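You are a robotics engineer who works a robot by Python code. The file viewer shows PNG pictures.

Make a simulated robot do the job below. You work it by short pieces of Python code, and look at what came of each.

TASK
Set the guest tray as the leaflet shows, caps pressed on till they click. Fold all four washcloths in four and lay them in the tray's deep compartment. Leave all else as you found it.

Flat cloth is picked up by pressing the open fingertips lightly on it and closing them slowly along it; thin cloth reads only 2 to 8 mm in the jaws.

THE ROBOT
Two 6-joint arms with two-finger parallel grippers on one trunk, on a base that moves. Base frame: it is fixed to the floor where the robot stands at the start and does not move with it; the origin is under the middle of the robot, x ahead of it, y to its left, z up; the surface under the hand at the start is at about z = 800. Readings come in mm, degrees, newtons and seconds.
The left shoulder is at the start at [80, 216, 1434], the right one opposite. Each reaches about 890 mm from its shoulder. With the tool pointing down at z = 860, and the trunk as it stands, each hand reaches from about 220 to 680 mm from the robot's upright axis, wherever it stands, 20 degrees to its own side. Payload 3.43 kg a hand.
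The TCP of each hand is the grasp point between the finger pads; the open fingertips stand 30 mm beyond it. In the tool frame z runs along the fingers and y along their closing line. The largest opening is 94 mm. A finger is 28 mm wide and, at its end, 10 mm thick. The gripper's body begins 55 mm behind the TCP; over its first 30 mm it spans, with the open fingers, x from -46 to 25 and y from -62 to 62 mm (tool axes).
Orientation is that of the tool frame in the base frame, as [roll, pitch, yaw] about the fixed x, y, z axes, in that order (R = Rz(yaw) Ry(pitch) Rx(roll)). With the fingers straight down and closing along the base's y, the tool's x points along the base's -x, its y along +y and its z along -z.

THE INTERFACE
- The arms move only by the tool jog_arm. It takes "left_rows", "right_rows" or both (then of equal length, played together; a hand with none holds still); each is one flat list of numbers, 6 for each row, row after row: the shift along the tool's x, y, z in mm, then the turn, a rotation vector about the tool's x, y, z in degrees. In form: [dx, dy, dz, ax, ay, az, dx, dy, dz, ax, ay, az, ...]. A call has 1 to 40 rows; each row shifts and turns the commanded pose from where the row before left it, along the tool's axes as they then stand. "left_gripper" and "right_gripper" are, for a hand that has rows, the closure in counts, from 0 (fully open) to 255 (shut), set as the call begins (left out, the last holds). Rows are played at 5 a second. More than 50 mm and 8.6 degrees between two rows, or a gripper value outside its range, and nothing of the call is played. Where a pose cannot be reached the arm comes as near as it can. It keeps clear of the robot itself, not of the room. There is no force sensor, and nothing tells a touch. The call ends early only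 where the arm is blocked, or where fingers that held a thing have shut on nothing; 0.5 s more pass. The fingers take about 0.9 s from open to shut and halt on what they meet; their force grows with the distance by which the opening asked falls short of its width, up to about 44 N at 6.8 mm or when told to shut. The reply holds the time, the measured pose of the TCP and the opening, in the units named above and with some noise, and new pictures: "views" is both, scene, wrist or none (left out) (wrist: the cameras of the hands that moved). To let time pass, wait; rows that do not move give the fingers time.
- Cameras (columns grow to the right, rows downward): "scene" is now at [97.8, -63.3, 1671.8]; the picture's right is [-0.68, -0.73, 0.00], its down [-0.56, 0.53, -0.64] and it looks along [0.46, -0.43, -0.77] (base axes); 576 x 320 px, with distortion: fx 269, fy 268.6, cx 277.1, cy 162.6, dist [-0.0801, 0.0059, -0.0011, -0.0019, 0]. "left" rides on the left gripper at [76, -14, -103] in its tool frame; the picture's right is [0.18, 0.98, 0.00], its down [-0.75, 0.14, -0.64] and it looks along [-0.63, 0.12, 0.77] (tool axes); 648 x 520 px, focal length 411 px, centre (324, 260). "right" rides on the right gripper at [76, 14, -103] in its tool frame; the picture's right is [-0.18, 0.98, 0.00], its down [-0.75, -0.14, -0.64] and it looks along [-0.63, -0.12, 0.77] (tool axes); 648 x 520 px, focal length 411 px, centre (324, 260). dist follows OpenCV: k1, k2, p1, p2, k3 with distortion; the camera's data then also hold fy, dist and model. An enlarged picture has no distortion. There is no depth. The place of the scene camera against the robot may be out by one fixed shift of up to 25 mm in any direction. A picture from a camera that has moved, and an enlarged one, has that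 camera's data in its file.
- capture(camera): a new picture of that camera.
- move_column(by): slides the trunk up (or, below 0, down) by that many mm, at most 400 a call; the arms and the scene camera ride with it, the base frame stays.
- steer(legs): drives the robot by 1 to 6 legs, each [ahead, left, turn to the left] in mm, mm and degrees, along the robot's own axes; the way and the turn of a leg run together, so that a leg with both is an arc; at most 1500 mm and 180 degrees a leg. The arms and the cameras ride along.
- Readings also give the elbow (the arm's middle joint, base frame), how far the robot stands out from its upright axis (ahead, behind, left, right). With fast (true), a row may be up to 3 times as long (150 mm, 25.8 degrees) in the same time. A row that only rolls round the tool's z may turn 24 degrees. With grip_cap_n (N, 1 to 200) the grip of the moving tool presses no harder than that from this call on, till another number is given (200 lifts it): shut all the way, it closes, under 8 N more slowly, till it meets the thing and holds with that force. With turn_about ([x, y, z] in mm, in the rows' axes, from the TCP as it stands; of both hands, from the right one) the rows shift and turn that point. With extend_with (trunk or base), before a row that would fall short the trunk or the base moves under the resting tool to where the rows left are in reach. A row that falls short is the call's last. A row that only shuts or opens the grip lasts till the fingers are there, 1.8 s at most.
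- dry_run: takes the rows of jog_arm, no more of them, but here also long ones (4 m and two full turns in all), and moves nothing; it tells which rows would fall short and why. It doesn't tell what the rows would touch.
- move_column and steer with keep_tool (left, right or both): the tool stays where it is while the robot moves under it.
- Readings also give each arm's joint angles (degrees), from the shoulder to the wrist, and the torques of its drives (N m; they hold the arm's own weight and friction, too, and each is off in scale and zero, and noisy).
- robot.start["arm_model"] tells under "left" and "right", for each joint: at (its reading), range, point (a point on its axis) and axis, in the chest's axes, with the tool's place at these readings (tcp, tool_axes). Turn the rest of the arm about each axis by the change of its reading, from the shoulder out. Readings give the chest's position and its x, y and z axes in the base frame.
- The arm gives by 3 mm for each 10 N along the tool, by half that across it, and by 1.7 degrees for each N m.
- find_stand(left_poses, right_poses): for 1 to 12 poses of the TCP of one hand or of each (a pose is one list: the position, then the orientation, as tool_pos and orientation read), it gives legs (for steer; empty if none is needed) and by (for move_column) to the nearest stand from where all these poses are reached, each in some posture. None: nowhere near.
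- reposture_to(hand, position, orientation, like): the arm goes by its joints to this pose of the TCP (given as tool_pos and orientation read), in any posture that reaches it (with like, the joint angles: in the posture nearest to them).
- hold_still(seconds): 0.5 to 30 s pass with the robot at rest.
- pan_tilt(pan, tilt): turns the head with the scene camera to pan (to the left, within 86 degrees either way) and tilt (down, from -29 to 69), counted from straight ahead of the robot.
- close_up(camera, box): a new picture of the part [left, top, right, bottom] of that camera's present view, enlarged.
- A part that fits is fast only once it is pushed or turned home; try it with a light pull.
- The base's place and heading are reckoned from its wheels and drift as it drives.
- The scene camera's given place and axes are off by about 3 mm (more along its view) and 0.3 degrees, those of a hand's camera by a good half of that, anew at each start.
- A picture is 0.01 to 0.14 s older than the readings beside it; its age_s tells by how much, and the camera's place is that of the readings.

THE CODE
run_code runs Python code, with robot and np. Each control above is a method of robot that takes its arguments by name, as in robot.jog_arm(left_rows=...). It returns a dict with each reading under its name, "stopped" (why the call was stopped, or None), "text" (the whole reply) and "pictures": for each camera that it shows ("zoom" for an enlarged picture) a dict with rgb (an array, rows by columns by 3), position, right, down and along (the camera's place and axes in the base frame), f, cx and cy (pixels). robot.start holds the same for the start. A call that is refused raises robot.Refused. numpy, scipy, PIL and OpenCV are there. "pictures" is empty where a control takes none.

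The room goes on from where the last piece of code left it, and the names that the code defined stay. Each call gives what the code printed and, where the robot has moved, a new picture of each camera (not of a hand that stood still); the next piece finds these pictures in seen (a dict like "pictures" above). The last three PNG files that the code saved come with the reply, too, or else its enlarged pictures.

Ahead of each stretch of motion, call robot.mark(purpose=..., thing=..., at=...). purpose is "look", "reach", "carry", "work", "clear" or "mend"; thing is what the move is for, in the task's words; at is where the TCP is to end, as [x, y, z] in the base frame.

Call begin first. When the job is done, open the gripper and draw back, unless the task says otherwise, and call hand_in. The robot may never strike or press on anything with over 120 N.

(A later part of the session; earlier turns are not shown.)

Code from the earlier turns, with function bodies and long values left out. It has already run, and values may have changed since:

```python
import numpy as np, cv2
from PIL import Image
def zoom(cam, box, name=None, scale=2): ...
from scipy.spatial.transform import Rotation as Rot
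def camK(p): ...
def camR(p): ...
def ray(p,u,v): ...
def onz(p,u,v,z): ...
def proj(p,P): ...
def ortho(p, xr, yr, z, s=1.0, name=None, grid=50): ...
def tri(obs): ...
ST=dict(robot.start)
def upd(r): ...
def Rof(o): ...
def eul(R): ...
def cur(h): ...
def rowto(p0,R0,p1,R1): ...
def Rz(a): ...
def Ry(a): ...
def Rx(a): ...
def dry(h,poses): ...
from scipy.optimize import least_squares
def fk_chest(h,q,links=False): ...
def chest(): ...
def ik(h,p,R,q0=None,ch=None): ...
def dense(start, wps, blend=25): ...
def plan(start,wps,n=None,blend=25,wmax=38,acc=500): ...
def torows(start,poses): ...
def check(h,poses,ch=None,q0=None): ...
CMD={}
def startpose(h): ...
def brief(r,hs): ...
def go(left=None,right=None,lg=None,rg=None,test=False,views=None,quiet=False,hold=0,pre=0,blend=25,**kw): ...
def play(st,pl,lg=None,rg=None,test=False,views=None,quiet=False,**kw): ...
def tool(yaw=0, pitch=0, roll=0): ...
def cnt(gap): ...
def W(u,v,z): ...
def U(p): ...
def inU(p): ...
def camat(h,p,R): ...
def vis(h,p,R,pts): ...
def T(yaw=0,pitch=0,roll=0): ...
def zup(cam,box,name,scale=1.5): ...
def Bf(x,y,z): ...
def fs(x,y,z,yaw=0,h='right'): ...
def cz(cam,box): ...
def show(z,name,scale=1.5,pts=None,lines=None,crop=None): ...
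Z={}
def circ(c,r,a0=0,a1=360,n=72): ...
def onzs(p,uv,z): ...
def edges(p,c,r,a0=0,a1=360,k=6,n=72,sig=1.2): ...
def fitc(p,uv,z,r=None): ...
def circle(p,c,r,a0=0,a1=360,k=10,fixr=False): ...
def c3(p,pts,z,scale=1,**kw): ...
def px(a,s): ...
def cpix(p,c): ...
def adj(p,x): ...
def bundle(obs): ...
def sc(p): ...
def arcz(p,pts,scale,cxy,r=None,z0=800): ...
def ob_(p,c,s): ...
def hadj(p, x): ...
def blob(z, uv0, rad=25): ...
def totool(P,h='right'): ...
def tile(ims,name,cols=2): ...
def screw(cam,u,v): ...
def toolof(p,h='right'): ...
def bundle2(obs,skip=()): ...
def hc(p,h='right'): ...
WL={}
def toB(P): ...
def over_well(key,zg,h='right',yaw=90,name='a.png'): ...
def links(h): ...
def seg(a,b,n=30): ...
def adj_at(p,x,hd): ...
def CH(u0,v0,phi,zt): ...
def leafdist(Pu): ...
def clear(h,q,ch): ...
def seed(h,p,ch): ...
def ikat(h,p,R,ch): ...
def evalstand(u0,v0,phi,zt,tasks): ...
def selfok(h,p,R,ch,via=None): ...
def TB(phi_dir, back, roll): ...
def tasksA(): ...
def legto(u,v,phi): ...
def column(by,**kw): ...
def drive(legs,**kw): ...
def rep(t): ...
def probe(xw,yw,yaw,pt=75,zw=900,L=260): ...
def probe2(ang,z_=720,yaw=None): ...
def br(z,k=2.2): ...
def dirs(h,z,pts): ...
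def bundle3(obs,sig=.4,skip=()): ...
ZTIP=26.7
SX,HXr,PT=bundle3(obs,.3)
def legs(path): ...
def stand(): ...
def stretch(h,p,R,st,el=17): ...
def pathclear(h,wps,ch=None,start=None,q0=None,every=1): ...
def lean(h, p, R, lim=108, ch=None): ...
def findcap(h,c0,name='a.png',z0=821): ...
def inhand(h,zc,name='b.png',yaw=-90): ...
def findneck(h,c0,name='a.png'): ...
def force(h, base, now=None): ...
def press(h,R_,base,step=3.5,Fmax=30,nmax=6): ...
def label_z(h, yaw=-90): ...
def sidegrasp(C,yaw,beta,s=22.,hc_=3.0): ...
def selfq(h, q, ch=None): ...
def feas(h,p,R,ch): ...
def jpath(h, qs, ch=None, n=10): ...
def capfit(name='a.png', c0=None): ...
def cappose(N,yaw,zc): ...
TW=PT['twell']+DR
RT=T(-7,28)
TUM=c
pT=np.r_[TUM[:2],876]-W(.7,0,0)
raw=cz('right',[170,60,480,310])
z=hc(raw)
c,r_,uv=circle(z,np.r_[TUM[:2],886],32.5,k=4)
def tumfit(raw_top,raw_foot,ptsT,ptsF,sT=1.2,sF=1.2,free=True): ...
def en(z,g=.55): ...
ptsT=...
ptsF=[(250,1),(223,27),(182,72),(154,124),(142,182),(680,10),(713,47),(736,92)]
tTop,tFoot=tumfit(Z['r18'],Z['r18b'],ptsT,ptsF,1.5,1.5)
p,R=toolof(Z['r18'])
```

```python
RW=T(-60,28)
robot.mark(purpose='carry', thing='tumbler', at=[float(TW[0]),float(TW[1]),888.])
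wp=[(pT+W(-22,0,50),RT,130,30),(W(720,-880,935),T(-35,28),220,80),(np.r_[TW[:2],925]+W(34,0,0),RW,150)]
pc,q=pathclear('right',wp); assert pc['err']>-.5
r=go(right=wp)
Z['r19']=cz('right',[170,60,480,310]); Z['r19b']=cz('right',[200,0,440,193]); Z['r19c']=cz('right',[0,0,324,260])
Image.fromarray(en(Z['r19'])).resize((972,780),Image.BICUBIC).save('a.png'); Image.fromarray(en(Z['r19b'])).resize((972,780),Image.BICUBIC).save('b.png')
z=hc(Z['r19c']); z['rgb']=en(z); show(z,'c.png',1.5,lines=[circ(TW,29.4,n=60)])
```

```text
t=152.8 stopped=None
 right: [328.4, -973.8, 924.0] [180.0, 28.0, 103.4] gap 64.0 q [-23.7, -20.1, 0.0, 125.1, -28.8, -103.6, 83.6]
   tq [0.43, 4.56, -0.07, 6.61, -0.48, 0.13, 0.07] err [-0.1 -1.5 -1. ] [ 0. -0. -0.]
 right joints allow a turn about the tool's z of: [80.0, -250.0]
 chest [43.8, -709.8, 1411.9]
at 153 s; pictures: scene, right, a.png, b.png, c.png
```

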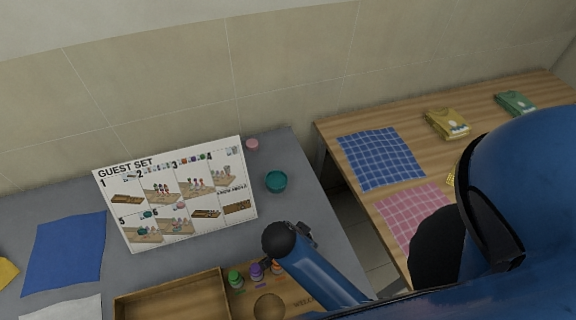

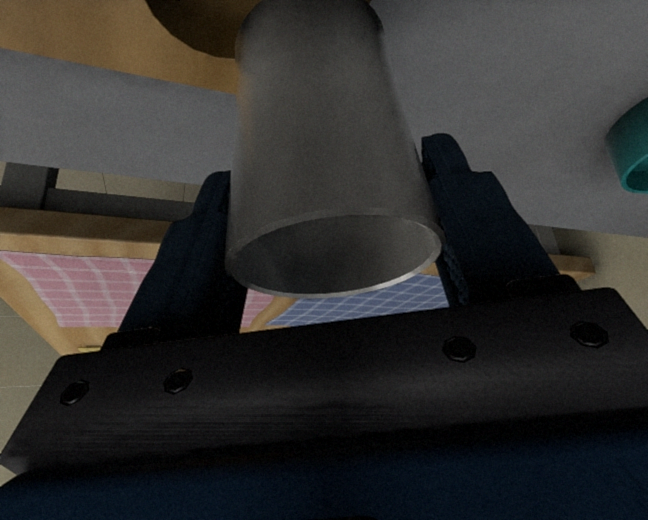

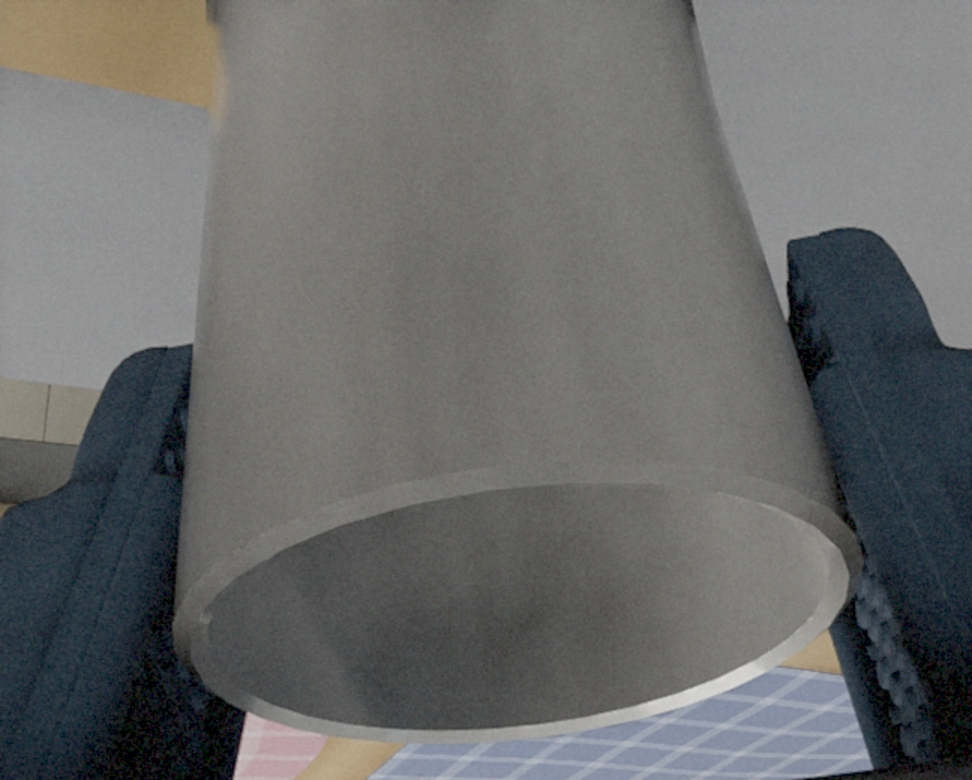

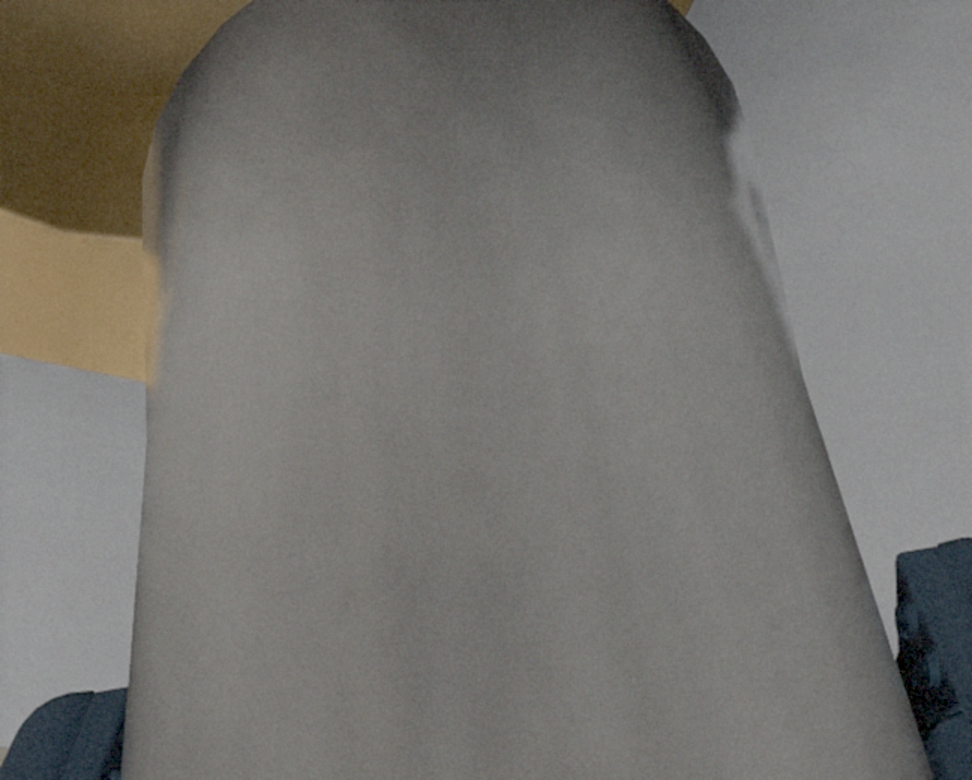

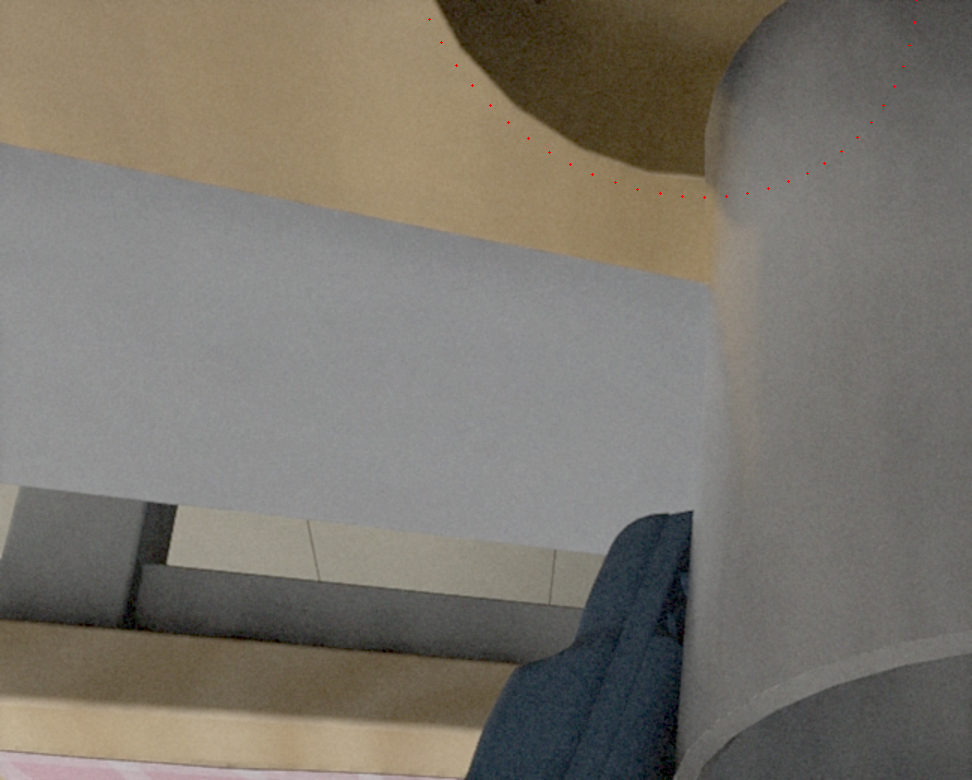

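```python
z=hc(Z['r19c']); p,R=toolof(Z['r19c'])
for zz in (834,):
    c,r_,e=fitc(z,px([(436,1),(462,48),(488,76),(515,103),(548,126),(582,148),(617,159),(652,170),(680,173),(704,176)],1.5),zz,29.45); print('well',U(c).round(2),e.round(2),'expected',U(TW).round(2))
    print('right edge',U(onz(z,*px((0,143),1.5),zz)).round(1),U(onz(z,*px((710,285),1.5),zz)).round(1),'back edge',U(onz(hc(Z['r19b']),*px((691,8),1.5),zz)).round(1))
print('old well',U(PT['twell']),'old corner',U(PT['traycorner']),U(PT['tfr']))
print('foot',U(p+R@tFoot).round(2),'top',U(p+R@tTop).round(2))
```

```text
well [ 558.66 -833.97  834.  ] [0.17 0.21 0.05 0.13 0.05 0.36 0.17 0.05 0.19 0.06] expected [ 558.61 -837.87  833.98]
right edge [ 480.  -882.4  834. ] [ 570.5 -882.2  834. ] back edge [ 610.6 -823.2  834. ]
old well [ 555.28850596 -835.09009938  833.98088121] old corner [ 606.92666487 -882.717847    834.10225892] [ 407.87149068 -882.99975728  833.30161588]
foot [ 591.36 -839.82  850.56] top [ 591.64 -839.09  935.06]
at 153 s; pictures: none, as the robot has not moved
```

```python
TW=W(558.8,-834.4,834); d=np.r_[(TW-(p+R@tFoot))[:2],0]
p0=CMD['right'][0]+d; base=ST['right_joint torques']; zf0=(p+R@tFoot)[2]-.8; zc0=CMD['right'][0][2]
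r=go(right=[(p0+[0,0,-5],RW,80,4),(p0+[0,0,829-zf0],RW,35)]); print(force('right',base))
z=cz('right',[180,0,460,224]); z['rgb']=en(z); show(z,'a.png',1.3)
```

```text
t=154.6 stopped=None
 right: [298.5, -958.8, 903.4] [-179.8, 28.1, 103.5] gap 64.0 q [-30.0, -24.4, 0.0, 124.3, -28.5, -102.1, 91.5]
   tq [-0.67, 3.2, -0.36, 7.04, -0.33, 0.32, 0.15] err [-0.4 -1.  -0.8] [-0.1  0.1  0. ]
 right joints allow a turn about the tool's z of: [80.0, -260.0]
 chest [43.5, -709.9, 1411.9]
[ 0.7 -1.2 -0.6]
at 155 s; pictures: scene, right, a.png
```

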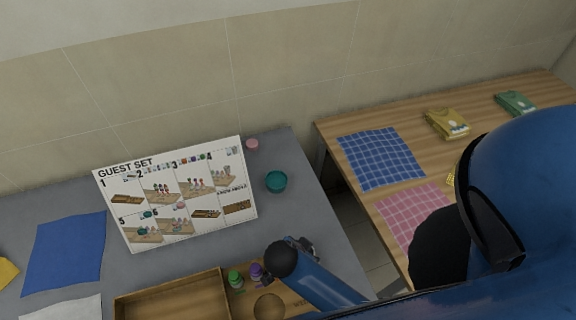

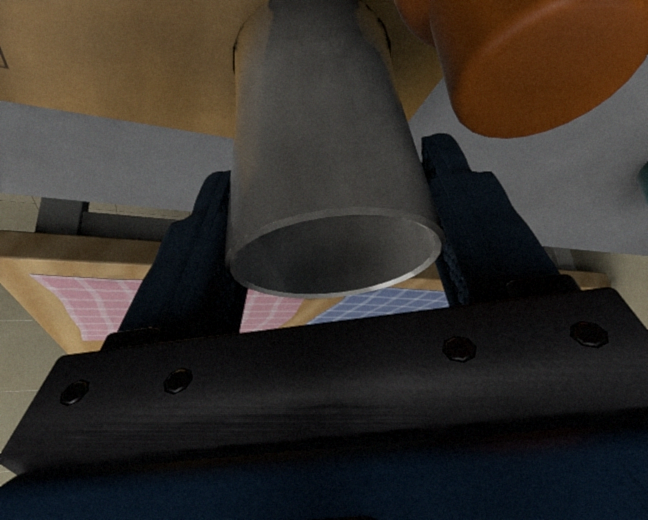

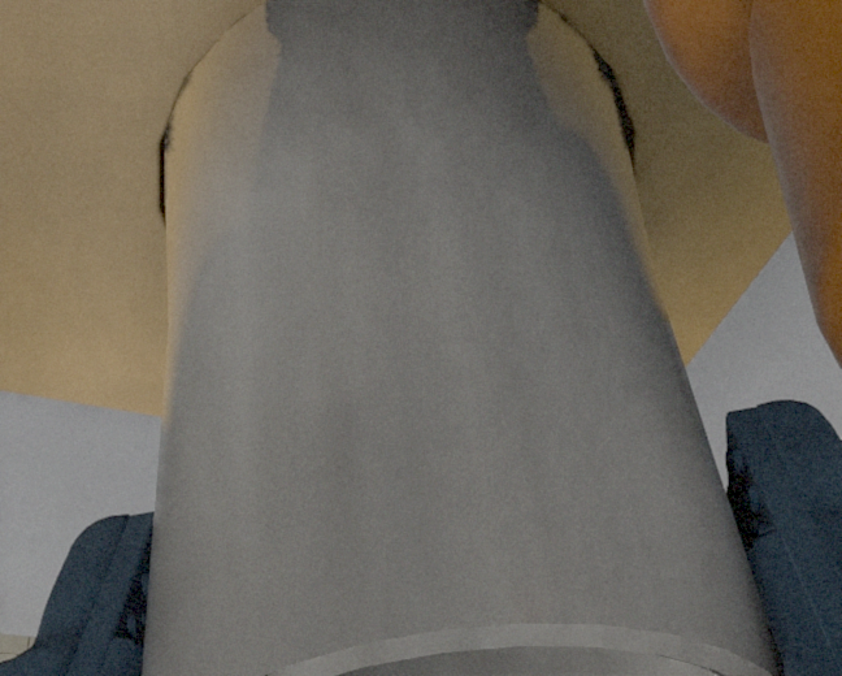

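```python
r=go(right=[(p0+[0,0,813.3-zf0],RW,35)]); F=force('right',base); print(F)
z=cz('right',[170,0,480,310]); z['rgb']=en(z); show(z,'a.png',1.3)
```

```text
t=155.5 stopped=None
 right: [298.6, -959.0, 888.2] [-179.8, 28.2, 103.5] gap 64.0 q [-30.2, -24.4, 0.0, 121.5, -28.4, -99.8, 92.9]
   tq [-0.64, 2.3, -0.33, 7.32, 0.09, 0.54, 0.17] err [-0.3 -1.2 -0.3] [-0.2  0.1  0. ]
 right joints allow a turn about the tool's z of: [80.0, -260.0]
 chest [43.2, -710.3, 1411.9]
[ 1.5 -3.1 -0.4]
at 156 s; pictures: scene, right, a.png
```

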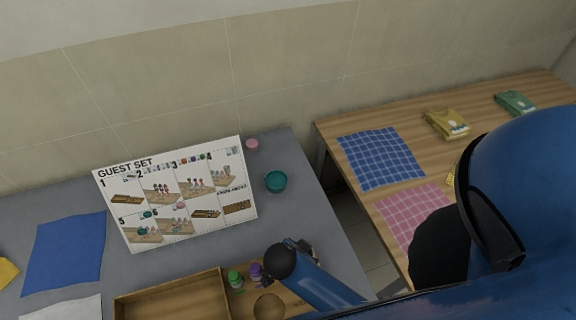

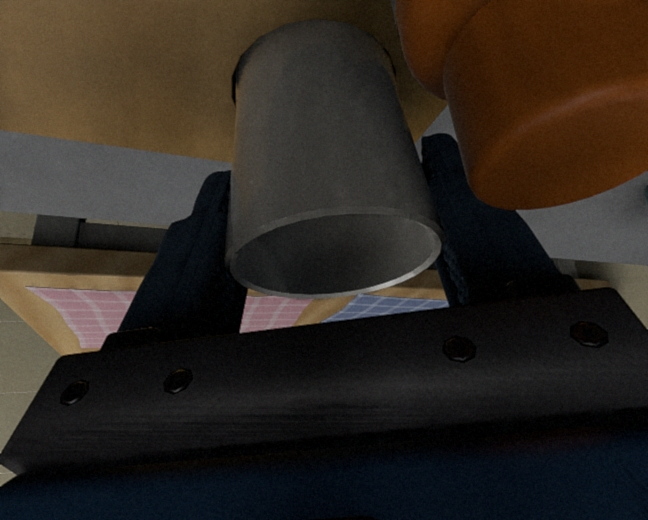

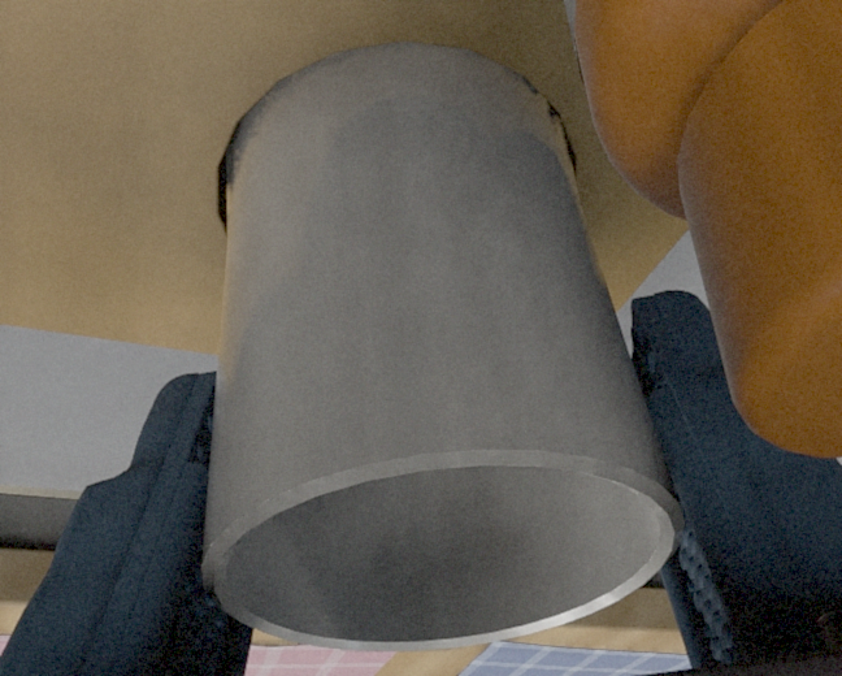

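```python
robot.mark(purpose='clear', thing='tumbler', at=[float(x) for x in CMD['right'][0]+[0,0,55]])
r=go(right=[],rg=cnt(80),quiet=True)
DS=W(864,-853,837.3)
p=CMD['right'][0]
wp=[(p+[0,0,56],RW,130,14),(W(700,-850,935),T(-25,14),220,60),(np.r_[DS[:2],888],T(0),180)]
pc,q=pathclear('right',wp); print(pc,q)
t=robot.dry_run(right_rows=[float(x) for r_ in torows(startpose('right'),plan(startpose('right'),wp)) for x in r_])['text']; print(t[:300])
assert 'every' in t
robot.mark(purpose='reach', thing='soap dish', at=[float(DS[0]),float(DS[1]),853.])
# fingers open fully only once they are above the tumbler's rim
pl=plan(startpose('right'),wp); k=next(i for i,(a,b) in enumerate(pl) if a[2]>p[2]+40)
print(k,len(pl))
r=go(right=wp,rg=cnt(86))
raw=cz('right',[170,20,480,270]); z=hc(raw)
c,r_,uv=circle(z,DS,42,k=5); print(U(c),r_); z['rgb']=en(z); show(z,'a.png',1.5,pts=uv)
```

```text
{'fore': 71, 'elb': 286, 'wr': 55, 'hand': 37, 'wall': 231, 'err': -0.0} [  5.  26.   0.  68.   0. -95.   2.]
every row is in reach
2 14
t=159.8 stopped=None
 right: [584.9, -1063.8, 887.9] [-179.9, -0.1, 163.5] gap 86.1 q [4.8, 26.7, 0.0, 67.9, -0.1, -94.7, 2.1]
   tq [0.16, 23.14, -0.1, 6.85, 0.01, 0.08, 0.14] err [ 0.6  0.5 -0.1] [-0.1  0.1  0.1]
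 right joints allow a turn about the tool's z of: [170.0, -170.0]
 chest [43.2, -709.6, 1411.9]
[ 864.12914176 -852.97650025  837.3       ] 41.517640666676634
at 160 s; pictures: scene, right, a.png
```

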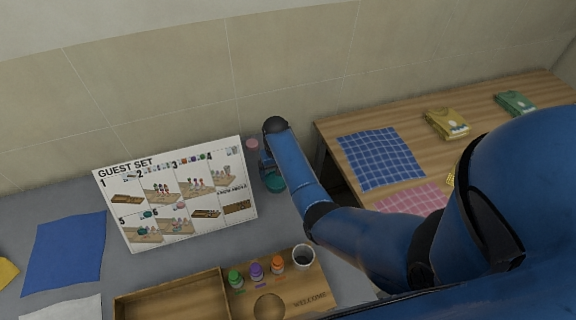

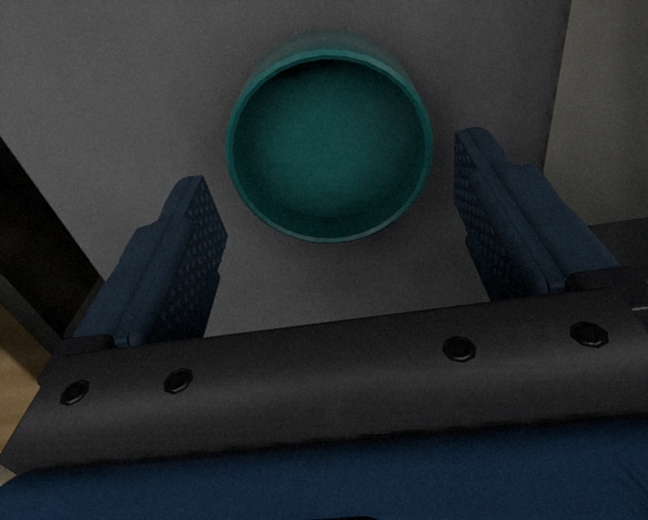

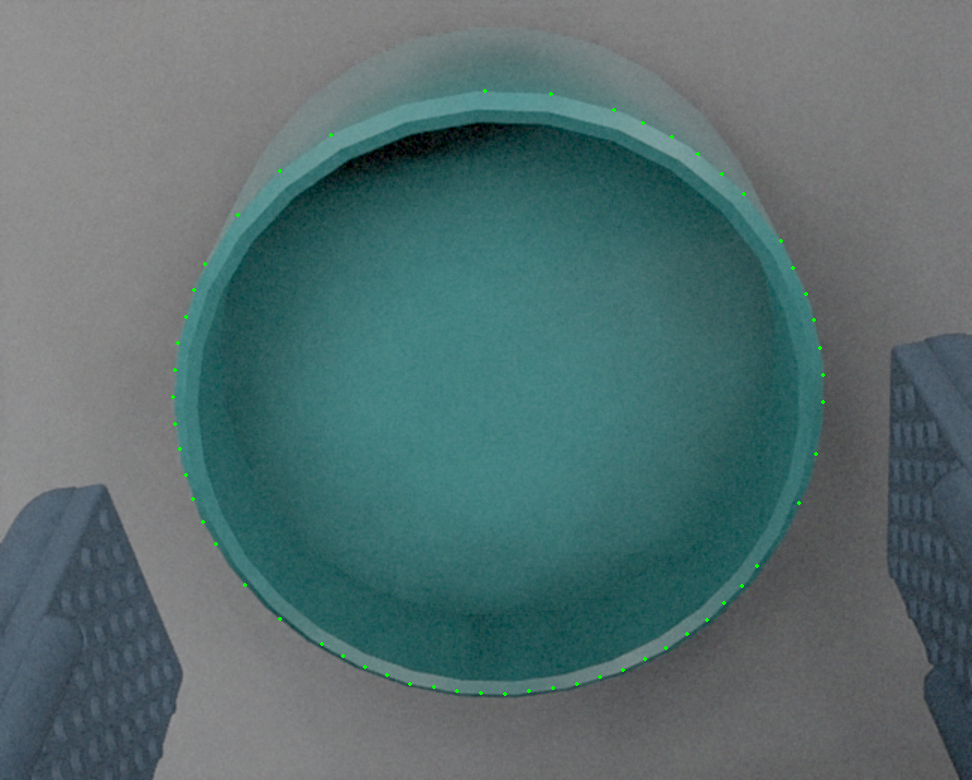

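```python
import inspect
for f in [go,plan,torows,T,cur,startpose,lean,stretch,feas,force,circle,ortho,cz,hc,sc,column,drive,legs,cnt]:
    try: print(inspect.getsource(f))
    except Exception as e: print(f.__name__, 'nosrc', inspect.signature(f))
print(brief(ST) if True else '')
```

```text
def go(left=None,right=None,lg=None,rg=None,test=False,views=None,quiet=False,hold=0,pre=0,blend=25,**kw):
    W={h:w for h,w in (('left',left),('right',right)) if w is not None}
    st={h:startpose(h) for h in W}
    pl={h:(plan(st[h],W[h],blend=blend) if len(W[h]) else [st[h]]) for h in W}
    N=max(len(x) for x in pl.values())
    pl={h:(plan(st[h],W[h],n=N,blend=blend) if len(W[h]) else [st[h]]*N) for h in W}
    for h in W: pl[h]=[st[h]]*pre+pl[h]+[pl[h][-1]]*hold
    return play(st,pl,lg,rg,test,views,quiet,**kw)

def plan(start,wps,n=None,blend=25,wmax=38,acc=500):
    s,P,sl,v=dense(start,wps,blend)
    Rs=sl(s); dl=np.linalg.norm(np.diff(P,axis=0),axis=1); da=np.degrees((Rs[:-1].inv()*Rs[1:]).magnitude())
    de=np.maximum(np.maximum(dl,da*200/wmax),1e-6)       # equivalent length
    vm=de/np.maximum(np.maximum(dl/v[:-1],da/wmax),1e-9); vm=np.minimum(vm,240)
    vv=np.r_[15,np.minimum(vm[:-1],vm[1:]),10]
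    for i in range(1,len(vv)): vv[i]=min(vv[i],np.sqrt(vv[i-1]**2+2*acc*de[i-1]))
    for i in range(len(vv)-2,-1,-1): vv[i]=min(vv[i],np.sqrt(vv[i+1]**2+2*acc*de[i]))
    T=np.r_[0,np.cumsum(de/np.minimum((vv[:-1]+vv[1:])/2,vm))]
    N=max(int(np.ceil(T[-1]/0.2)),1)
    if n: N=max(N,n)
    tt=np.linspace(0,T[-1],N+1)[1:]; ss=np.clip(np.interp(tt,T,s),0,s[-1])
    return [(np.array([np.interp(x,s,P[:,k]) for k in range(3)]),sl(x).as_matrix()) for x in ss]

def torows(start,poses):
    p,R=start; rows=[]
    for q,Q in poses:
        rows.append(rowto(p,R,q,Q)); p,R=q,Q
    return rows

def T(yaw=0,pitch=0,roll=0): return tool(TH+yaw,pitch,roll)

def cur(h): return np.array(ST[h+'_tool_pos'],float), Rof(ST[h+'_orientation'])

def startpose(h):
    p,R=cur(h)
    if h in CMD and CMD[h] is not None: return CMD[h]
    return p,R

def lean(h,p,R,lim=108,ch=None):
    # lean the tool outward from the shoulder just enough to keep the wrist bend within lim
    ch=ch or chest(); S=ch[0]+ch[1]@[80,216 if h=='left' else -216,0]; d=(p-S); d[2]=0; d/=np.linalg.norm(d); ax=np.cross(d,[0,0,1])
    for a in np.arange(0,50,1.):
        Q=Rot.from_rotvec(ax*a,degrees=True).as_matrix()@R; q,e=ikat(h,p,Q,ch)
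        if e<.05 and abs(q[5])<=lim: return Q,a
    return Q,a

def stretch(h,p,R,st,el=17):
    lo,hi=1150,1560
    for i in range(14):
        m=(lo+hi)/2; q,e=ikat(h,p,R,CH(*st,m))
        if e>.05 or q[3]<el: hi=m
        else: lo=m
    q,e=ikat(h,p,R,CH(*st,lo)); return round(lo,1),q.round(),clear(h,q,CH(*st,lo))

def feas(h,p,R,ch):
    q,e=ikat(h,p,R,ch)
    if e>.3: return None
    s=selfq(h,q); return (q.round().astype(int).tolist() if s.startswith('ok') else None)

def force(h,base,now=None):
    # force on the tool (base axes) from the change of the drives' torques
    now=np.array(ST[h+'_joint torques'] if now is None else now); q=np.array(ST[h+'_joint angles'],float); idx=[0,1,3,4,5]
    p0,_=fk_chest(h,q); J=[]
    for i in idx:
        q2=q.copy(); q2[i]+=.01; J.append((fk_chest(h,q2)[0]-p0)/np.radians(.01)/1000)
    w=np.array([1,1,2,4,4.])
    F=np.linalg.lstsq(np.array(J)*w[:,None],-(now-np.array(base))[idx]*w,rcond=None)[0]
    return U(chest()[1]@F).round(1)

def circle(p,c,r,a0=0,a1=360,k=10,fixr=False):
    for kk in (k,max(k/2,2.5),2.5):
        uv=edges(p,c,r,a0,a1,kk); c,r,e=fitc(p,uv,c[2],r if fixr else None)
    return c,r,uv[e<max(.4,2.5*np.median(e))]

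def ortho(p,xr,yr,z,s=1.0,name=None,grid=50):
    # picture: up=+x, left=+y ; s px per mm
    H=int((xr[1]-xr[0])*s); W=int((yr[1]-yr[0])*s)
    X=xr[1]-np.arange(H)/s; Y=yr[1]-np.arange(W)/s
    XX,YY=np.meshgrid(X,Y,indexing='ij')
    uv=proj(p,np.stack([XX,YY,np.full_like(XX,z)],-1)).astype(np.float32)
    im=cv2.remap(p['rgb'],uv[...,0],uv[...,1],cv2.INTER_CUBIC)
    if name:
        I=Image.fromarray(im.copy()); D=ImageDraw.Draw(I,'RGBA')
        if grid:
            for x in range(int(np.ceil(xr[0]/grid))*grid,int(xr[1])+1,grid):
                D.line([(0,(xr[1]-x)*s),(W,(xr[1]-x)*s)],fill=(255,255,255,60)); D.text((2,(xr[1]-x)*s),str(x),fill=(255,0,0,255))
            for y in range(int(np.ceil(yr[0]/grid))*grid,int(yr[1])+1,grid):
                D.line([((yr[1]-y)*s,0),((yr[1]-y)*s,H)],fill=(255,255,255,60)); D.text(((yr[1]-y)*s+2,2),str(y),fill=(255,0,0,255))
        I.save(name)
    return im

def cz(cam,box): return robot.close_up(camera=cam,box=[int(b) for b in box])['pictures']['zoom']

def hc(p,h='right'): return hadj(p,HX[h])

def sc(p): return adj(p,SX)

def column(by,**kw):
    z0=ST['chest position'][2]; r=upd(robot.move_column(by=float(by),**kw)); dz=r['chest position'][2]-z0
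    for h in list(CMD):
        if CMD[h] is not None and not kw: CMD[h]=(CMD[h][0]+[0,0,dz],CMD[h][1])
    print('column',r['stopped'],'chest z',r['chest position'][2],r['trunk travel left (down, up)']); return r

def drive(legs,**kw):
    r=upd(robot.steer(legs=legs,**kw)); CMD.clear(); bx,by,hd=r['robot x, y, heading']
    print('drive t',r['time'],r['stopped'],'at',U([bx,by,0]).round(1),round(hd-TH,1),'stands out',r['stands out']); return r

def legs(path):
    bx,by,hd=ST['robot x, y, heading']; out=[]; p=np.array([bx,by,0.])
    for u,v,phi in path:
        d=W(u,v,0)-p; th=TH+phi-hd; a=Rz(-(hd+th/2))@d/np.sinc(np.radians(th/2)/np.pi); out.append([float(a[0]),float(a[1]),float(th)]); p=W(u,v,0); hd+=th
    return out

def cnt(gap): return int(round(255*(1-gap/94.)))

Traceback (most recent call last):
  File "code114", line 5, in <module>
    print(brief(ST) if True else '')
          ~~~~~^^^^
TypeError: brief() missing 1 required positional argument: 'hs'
at 160 s; pictures: none, as the robot has not moved
```

```python
z=robot.capture(camera='right')['pictures']['right']
s=robot.capture(camera='scene')['pictures']['scene']
Image.fromarray(z['rgb']).save('a.png'); Image.fromarray(s['rgb']).resize((1152,640),Image.LANCZOS).save('b.png')
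print(U(cur('right')[0]),U(DS),WL)
```

```text
[ 864.43815905 -852.36442862  887.9       ] [ 864.  -853.   837.3] {'g': array([ 352.89292406, -771.44768004,  834.18066586]), 'p': array([ 336.68985028, -829.07639692,  834.18066586]), 'o': array([ 319.42162954, -886.32383493,  834.18066586]), 'd': array([ 238.34454797, -805.02813494,  834.18066586]), 't': array([ 293.20096413, -958.96185582,  834.619159  ]), 'd2': array([ 239.1192    , -804.36117874,  834.18066586])}
at 160 s; pictures: a.png, b.png
```

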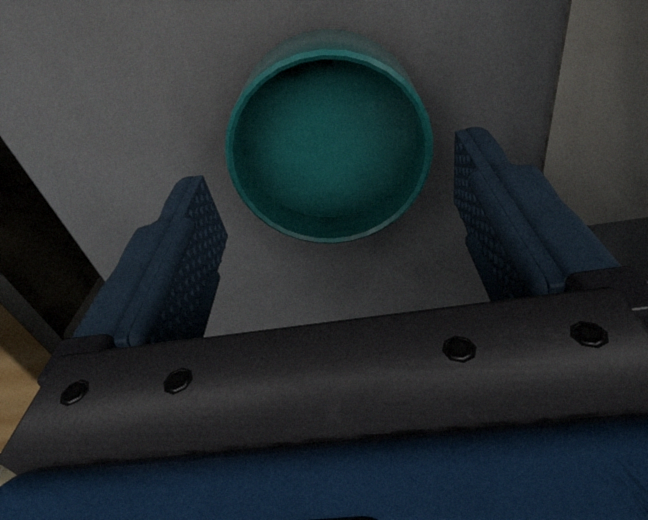

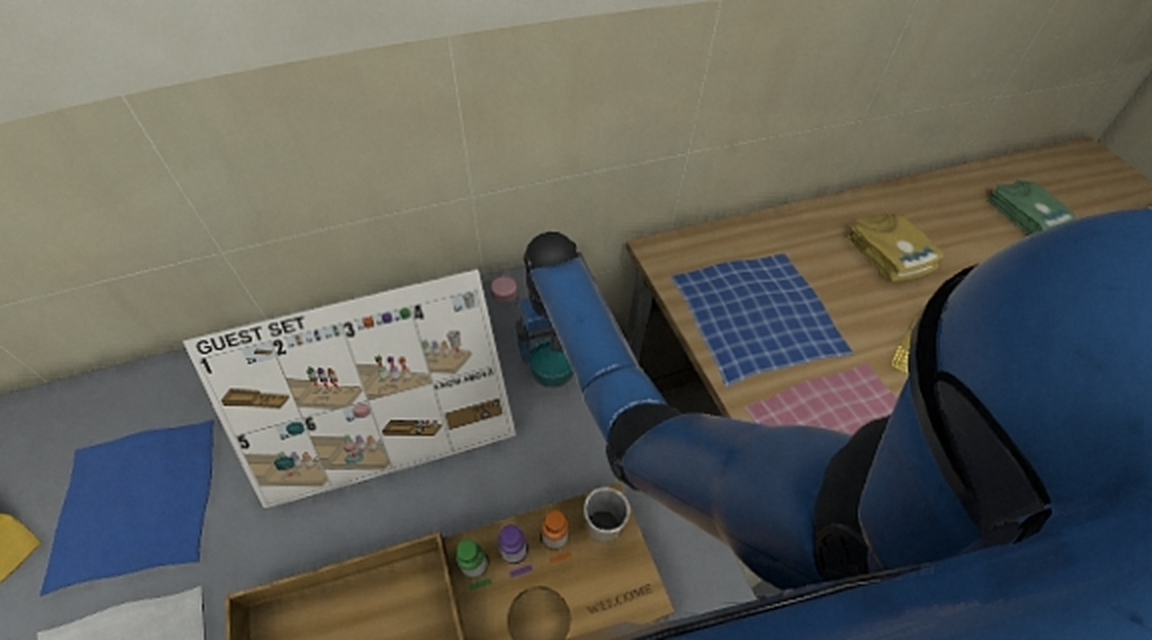

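```python
z=hc(robot.capture(camera='right')['pictures']['right'])
c,r,uv=circle(z,DS,41.7,k=6); print(U(c),r)
G=np.r_[c[:2],852.]
robot.mark(purpose='reach',thing='soap dish',at=[float(x) for x in G])
go(right=[(np.r_[c[:2],874.],T(0),45),(G,T(0),45)],rg=0,pre=1)
show(hc(robot.capture(camera='right')['pictures']['right']),'a.png',1.5)
```

```text
[ 862.2154207  -852.53796536  837.3       ] 40.7498697262133
t=161.9 stopped=None
 right: [583.2, -1062.8, 851.5] [-179.9, -0.2, 163.5] gap 94.1 q [4.7, 26.9, 0.0, 60.9, -0.1, -88.0, 2.2]
   tq [0.53, 24.19, -0.14, 6.37, 0.03, 0.06, 0.09] err [ 0.5  0.5 -0.5] [-0.   0.2  0.1]
 right joints allow a turn about the tool's z of: [170.0, -170.0]
 chest [43.7, -709.8, 1411.9]
at 162 s; pictures: scene, right, a.png
```

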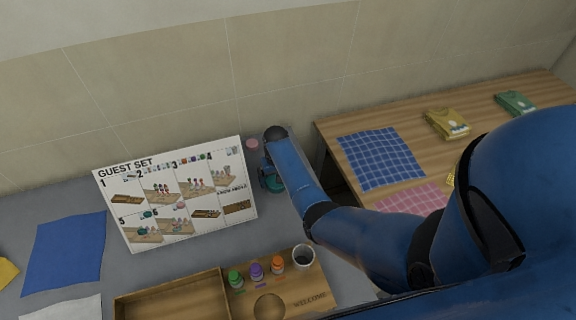

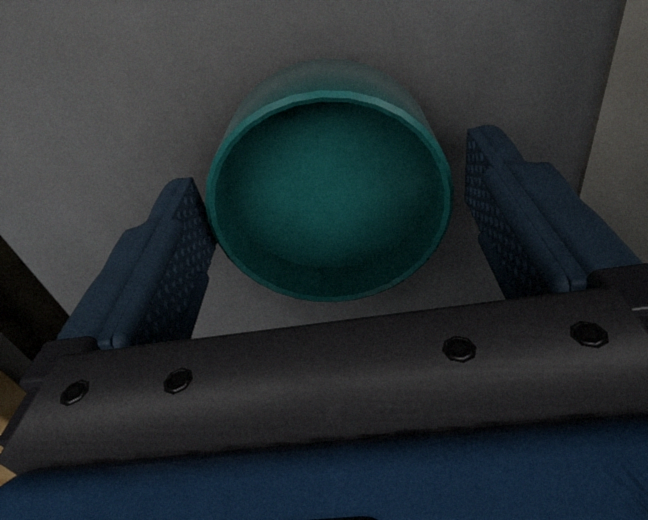

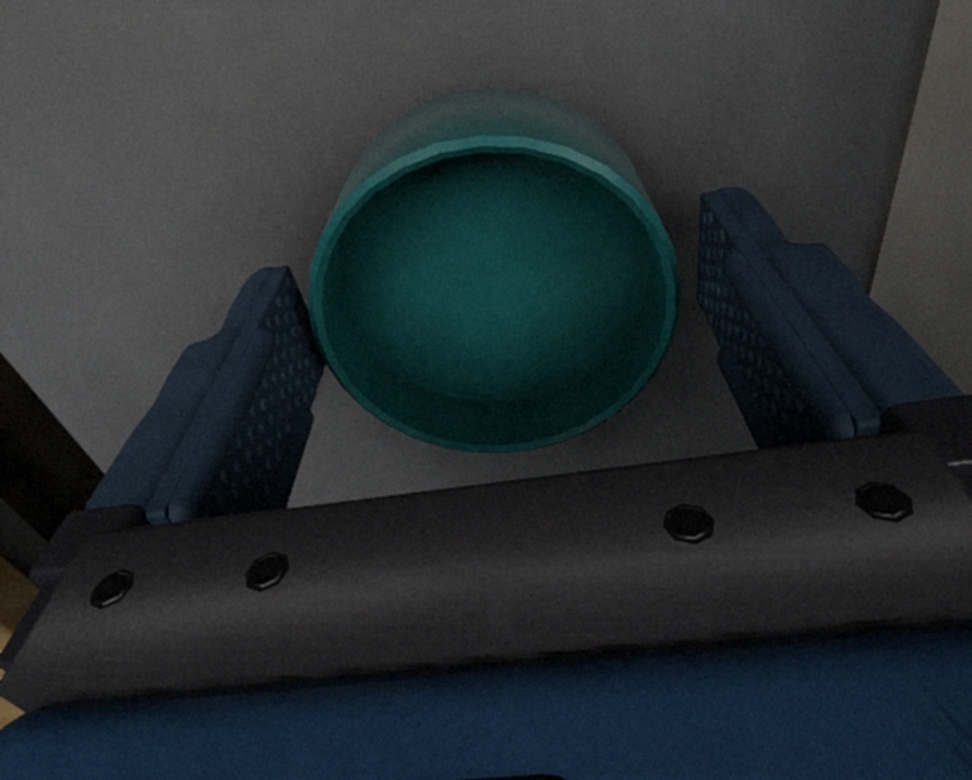

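```python
z2=hc(robot.capture(camera='right')['pictures']['right'])
for zz in (830,834,837.3,841):
    c1,r1,uv1=circle(z,np.r_[DS[:2],zz],41.7,k=6)
    c2,r2,uv2=circle(z2,np.r_[DS[:2],zz],41.7,k=6)
    print(zz,U(c1).round(1),round(r1,1),U(c2).round(1),round(r2,1))
p,R=cur('right')
tips=[p+R@np.array([x,y,ZTIP]) for x in np.linspace(-14,14,8) for y in (-47,47)]
zz=dict(z2); zz['rgb']=en(z2)
show(zz,'a.png',1.8,lines=[tips,circ(np.r_[DS[:2],837.3],42,0,360,60),circ(np.r_[DS[:2],801.5],42,90,250,30)])
```

```text
830 [ 866.8 -852.2  830. ] 42.2 [ 864.9 -853.1  830. ] 42.5
834 [ 864.5 -854.1  834. ] 41.0 [ 864.7 -853.6  834. ] 41.7
837.3 [ 862.2 -852.5  837.3] 40.7 [ 864.8 -853.2  837.3] 41.7
841 [ 863.4 -853.4  841. ] 40.0 [ 862.4 -852.8  841. ] 40.4
at 162 s; pictures: a.png
```

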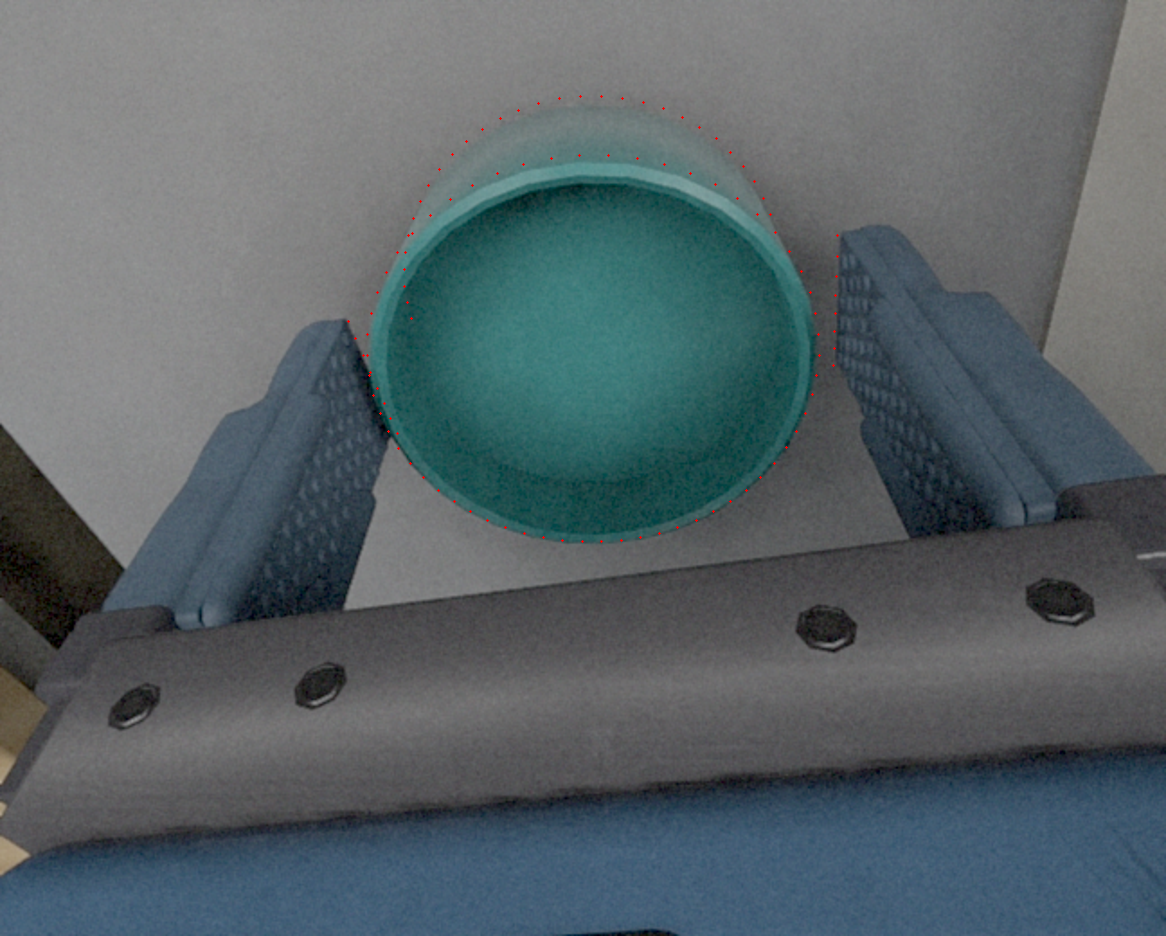

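```python
G=W(864.3,-853.2,851.5)
go(right=[(G,T(0),30)],rg=255,hold=4,grip_cap_n=22)
ch=chest()
for pu in [(864,-853,940),(680,-780,985),(560,-735,985),(477,-703,975),(477,-703,900),(462,-703,864)]:
    Q,a=lean('right',W(*pu),T(0),110); print(pu,a,ikat('right',W(*pu),Q,ch)[0].round(),feas('right',W(*pu),Q,ch))
```

```text
t=163.2 stopped=None
 right: [585.1, -1064.6, 851.8] [-179.8, -0.2, 163.4] gap 81.6 q [4.9, 27.4, 0.0, 60.2, -0.1, -87.8, 2.1]
   tq [-0.66, 23.9, -0.24, 6.05, 0.02, 0.13, 0.12] err [ 0.6 -0.   0.3] [-0.1  0.2  0. ]
 right joints allow a turn about the tool's z of: [170.0, -170.0]
 chest [43.6, -709.7, 1411.9]
(864, -853, 940) 0.0 [   5.   27.    0.   77.    0. -104.    2.] [5, 27, 0, 77, 0, -104, 2]
(680, -780, 985) 13.0 [  -8.   -5.    0.  127.    0. -109.   16.] [-8, -5, 0, 127, 0, -109, 16]
(560, -735, 985) 11.0 [ -26.  -19.    0.  139.    0. -109.   33.] [-26, -19, 0, 139, 0, -109, 33]
(477, -703, 975) 8.0 [ -46.  -25.    0.  142.    0. -109.   53.] [-46, -25, 0, 142, 0, -109, 53]
(477, -703, 900) 0.0 [ -46.  -23.    0.  127.    0. -104.   53.] [-46, -23, 0, 127, 0, -104, 53]
(462, -703, 864) 0.0 [-49. -25.   0. 122.   0. -97.  56.] [-49, -25, 0, 122, 0, -97, 56]
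at 163 s; pictures: scene, right
```

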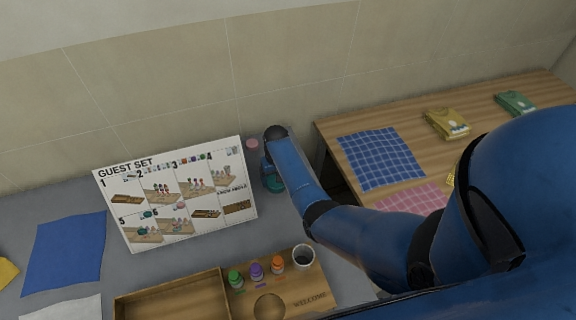

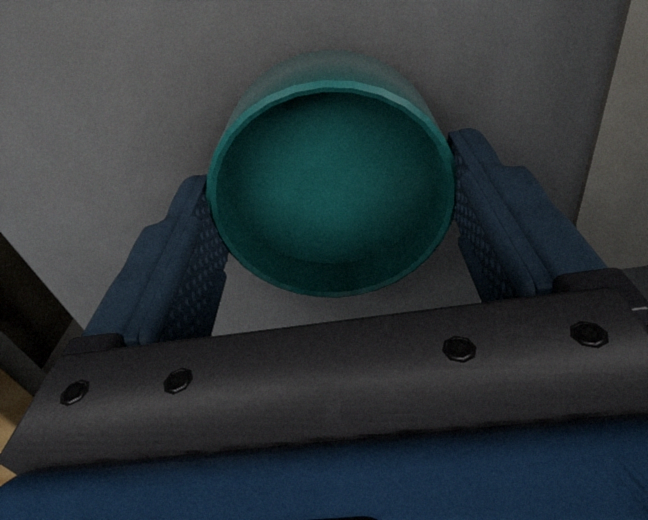

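```python
zg=hc(robot.capture(camera='right')['pictures']['right'])
wps=[(W(864,-853,915),T(0),120,35)]
for pu,sp in [((690,-785,990),200),((490,-708,990),160)]:
    Q,a=lean('right',W(*pu),T(0),110); wps.append((W(*pu),Q,sp,35))
wps+= [(W(475,-703,925),T(0),100,20),(W(475,-703,897),T(0),60)]
print(pathclear('right',wps))
go(right=wps,test=True)
pl=plan(startpose('right'),wps)
for p,R in pl:
    b=U(p+R@[0,0,50]); 
    if 470<b[0]<640: print(b.round())
```

```text
({'fore': 67, 'elb': 285, 'wr': 53, 'hand': 24, 'wall': 231, 'err': -0.0}, array([ -46.,  -23.,    0.,  126.,    0., -103.,   54.]))
right: err 0.0 qmin [ -46.  -24.    0.   63.   -0. -111.    2.] qmax [  5.  27.   0. 143.   1. -90.  54.] elbow min z [  88. -936. 1048.]
21 rows; every row is in reach
[ 620. -750.  941.]
[ 590. -739.  941.]
[ 560. -727.  941.]
[ 530. -715.  941.]
[ 504. -705.  934.]
[ 490. -702.  919.]
[ 483. -702.  900.]
[ 477. -703.  881.]
[ 475. -703.  868.]
[ 475. -703.  856.]
[ 475. -703.  847.]
at 163 s; pictures: scene
```

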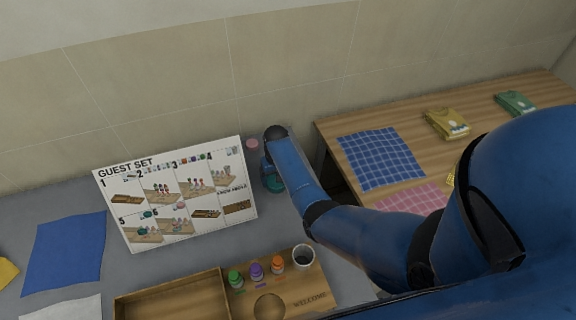

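```python
robot.mark(purpose='carry',thing='soap dish',at=[float(x) for x in W(462,-703,864)])
go(right=wps)
zr=robot.capture(camera='right')['pictures']['right']; z=hc(zr)
zz=dict(z); zz['rgb']=en(z)
show(zz,'a.png',1.8,lines=[circ(W(462,-703,834.2),43.4,0,360,60)])
```

```text
t=167.8 stopped=None
 right: [254.4, -809.4, 896.1] [180.0, 0.3, 163.6] gap 81.3 q [-46.8, -23.1, 0.0, 126.4, -0.3, -103.2, 53.6]
   tq [0.5, 1.64, -0.35, 7.07, -0.01, 0.09, 0.09] err [ 0.   0.  -0.9] [-0.1 -0.3  0.2]
 right joints allow a turn about the tool's z of: [110.0, -220.0]
 chest [43.5, -709.8, 1411.9]
at 168 s; pictures: scene, right, a.png
```

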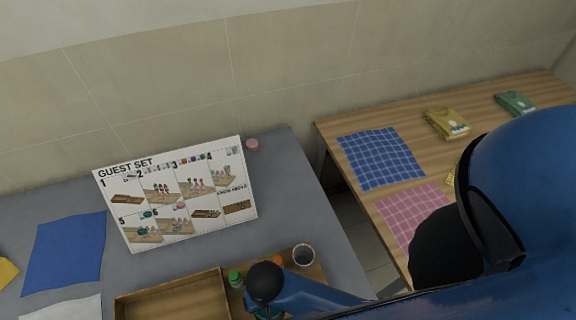

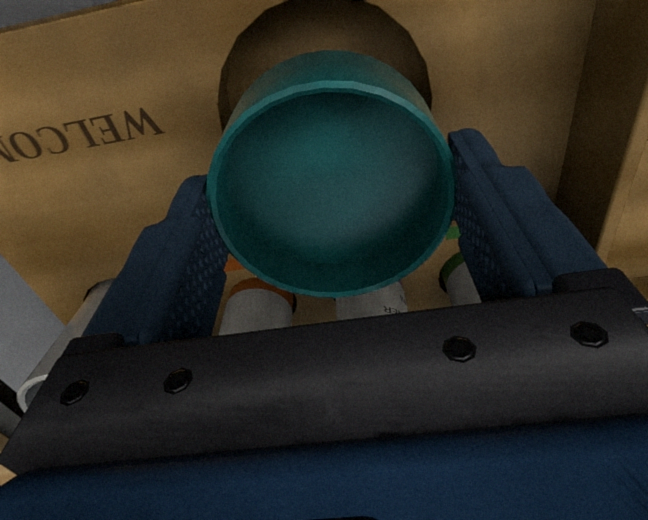

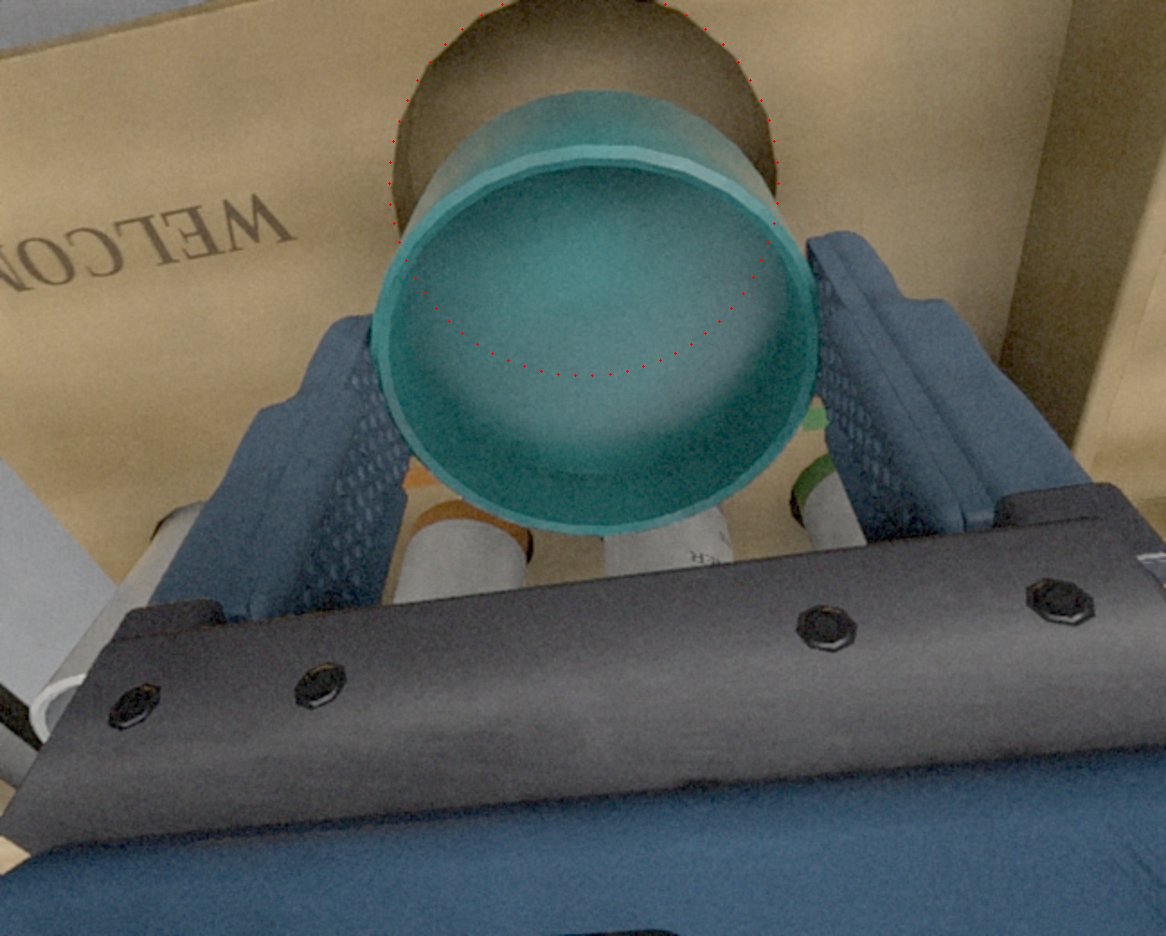

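```python
p,R=cur('right')
cw,rw,uvw=circle(z,W(462,-703,834.2),43.2,80,250,k=6); print('well',U(cw).round(1),rw)
cw2,rw2,uvw=circle(z,W(462,-703,834.2),43.2,80,250,k=6,fixr=True); print('well',U(cw2).round(1),rw2)
# dish outer rim & bottom arc
import itertools
zrim=p[2]-851.8+836.8
cd,rd,uvd=circle(z,np.r_[p[:2],zrim],41.8,k=3); print('rim',U(cd).round(1),rd,U(p))
cb,rb,uvb=circle(z,np.r_[p[:2],zrim-35.3],41.8,110,215,k=5,fixr=True); print('bottom',U(cb).round(1),rb)
show(zz,'a.png',1.8,pts=np.r_[uvw,uvd,uvb])
```

```text
well [ 461.5 -702.9  834.2] 42.78739291953104
well [ 462.  -702.9  834.2] 43.2
rim [ 475.5 -703.1  881.1] 42.10467022320633 [ 475.03342752 -702.9871711   896.1       ]
bottom [ 475.6 -703.1  845.8] 41.8
at 168 s; pictures: a.png
```

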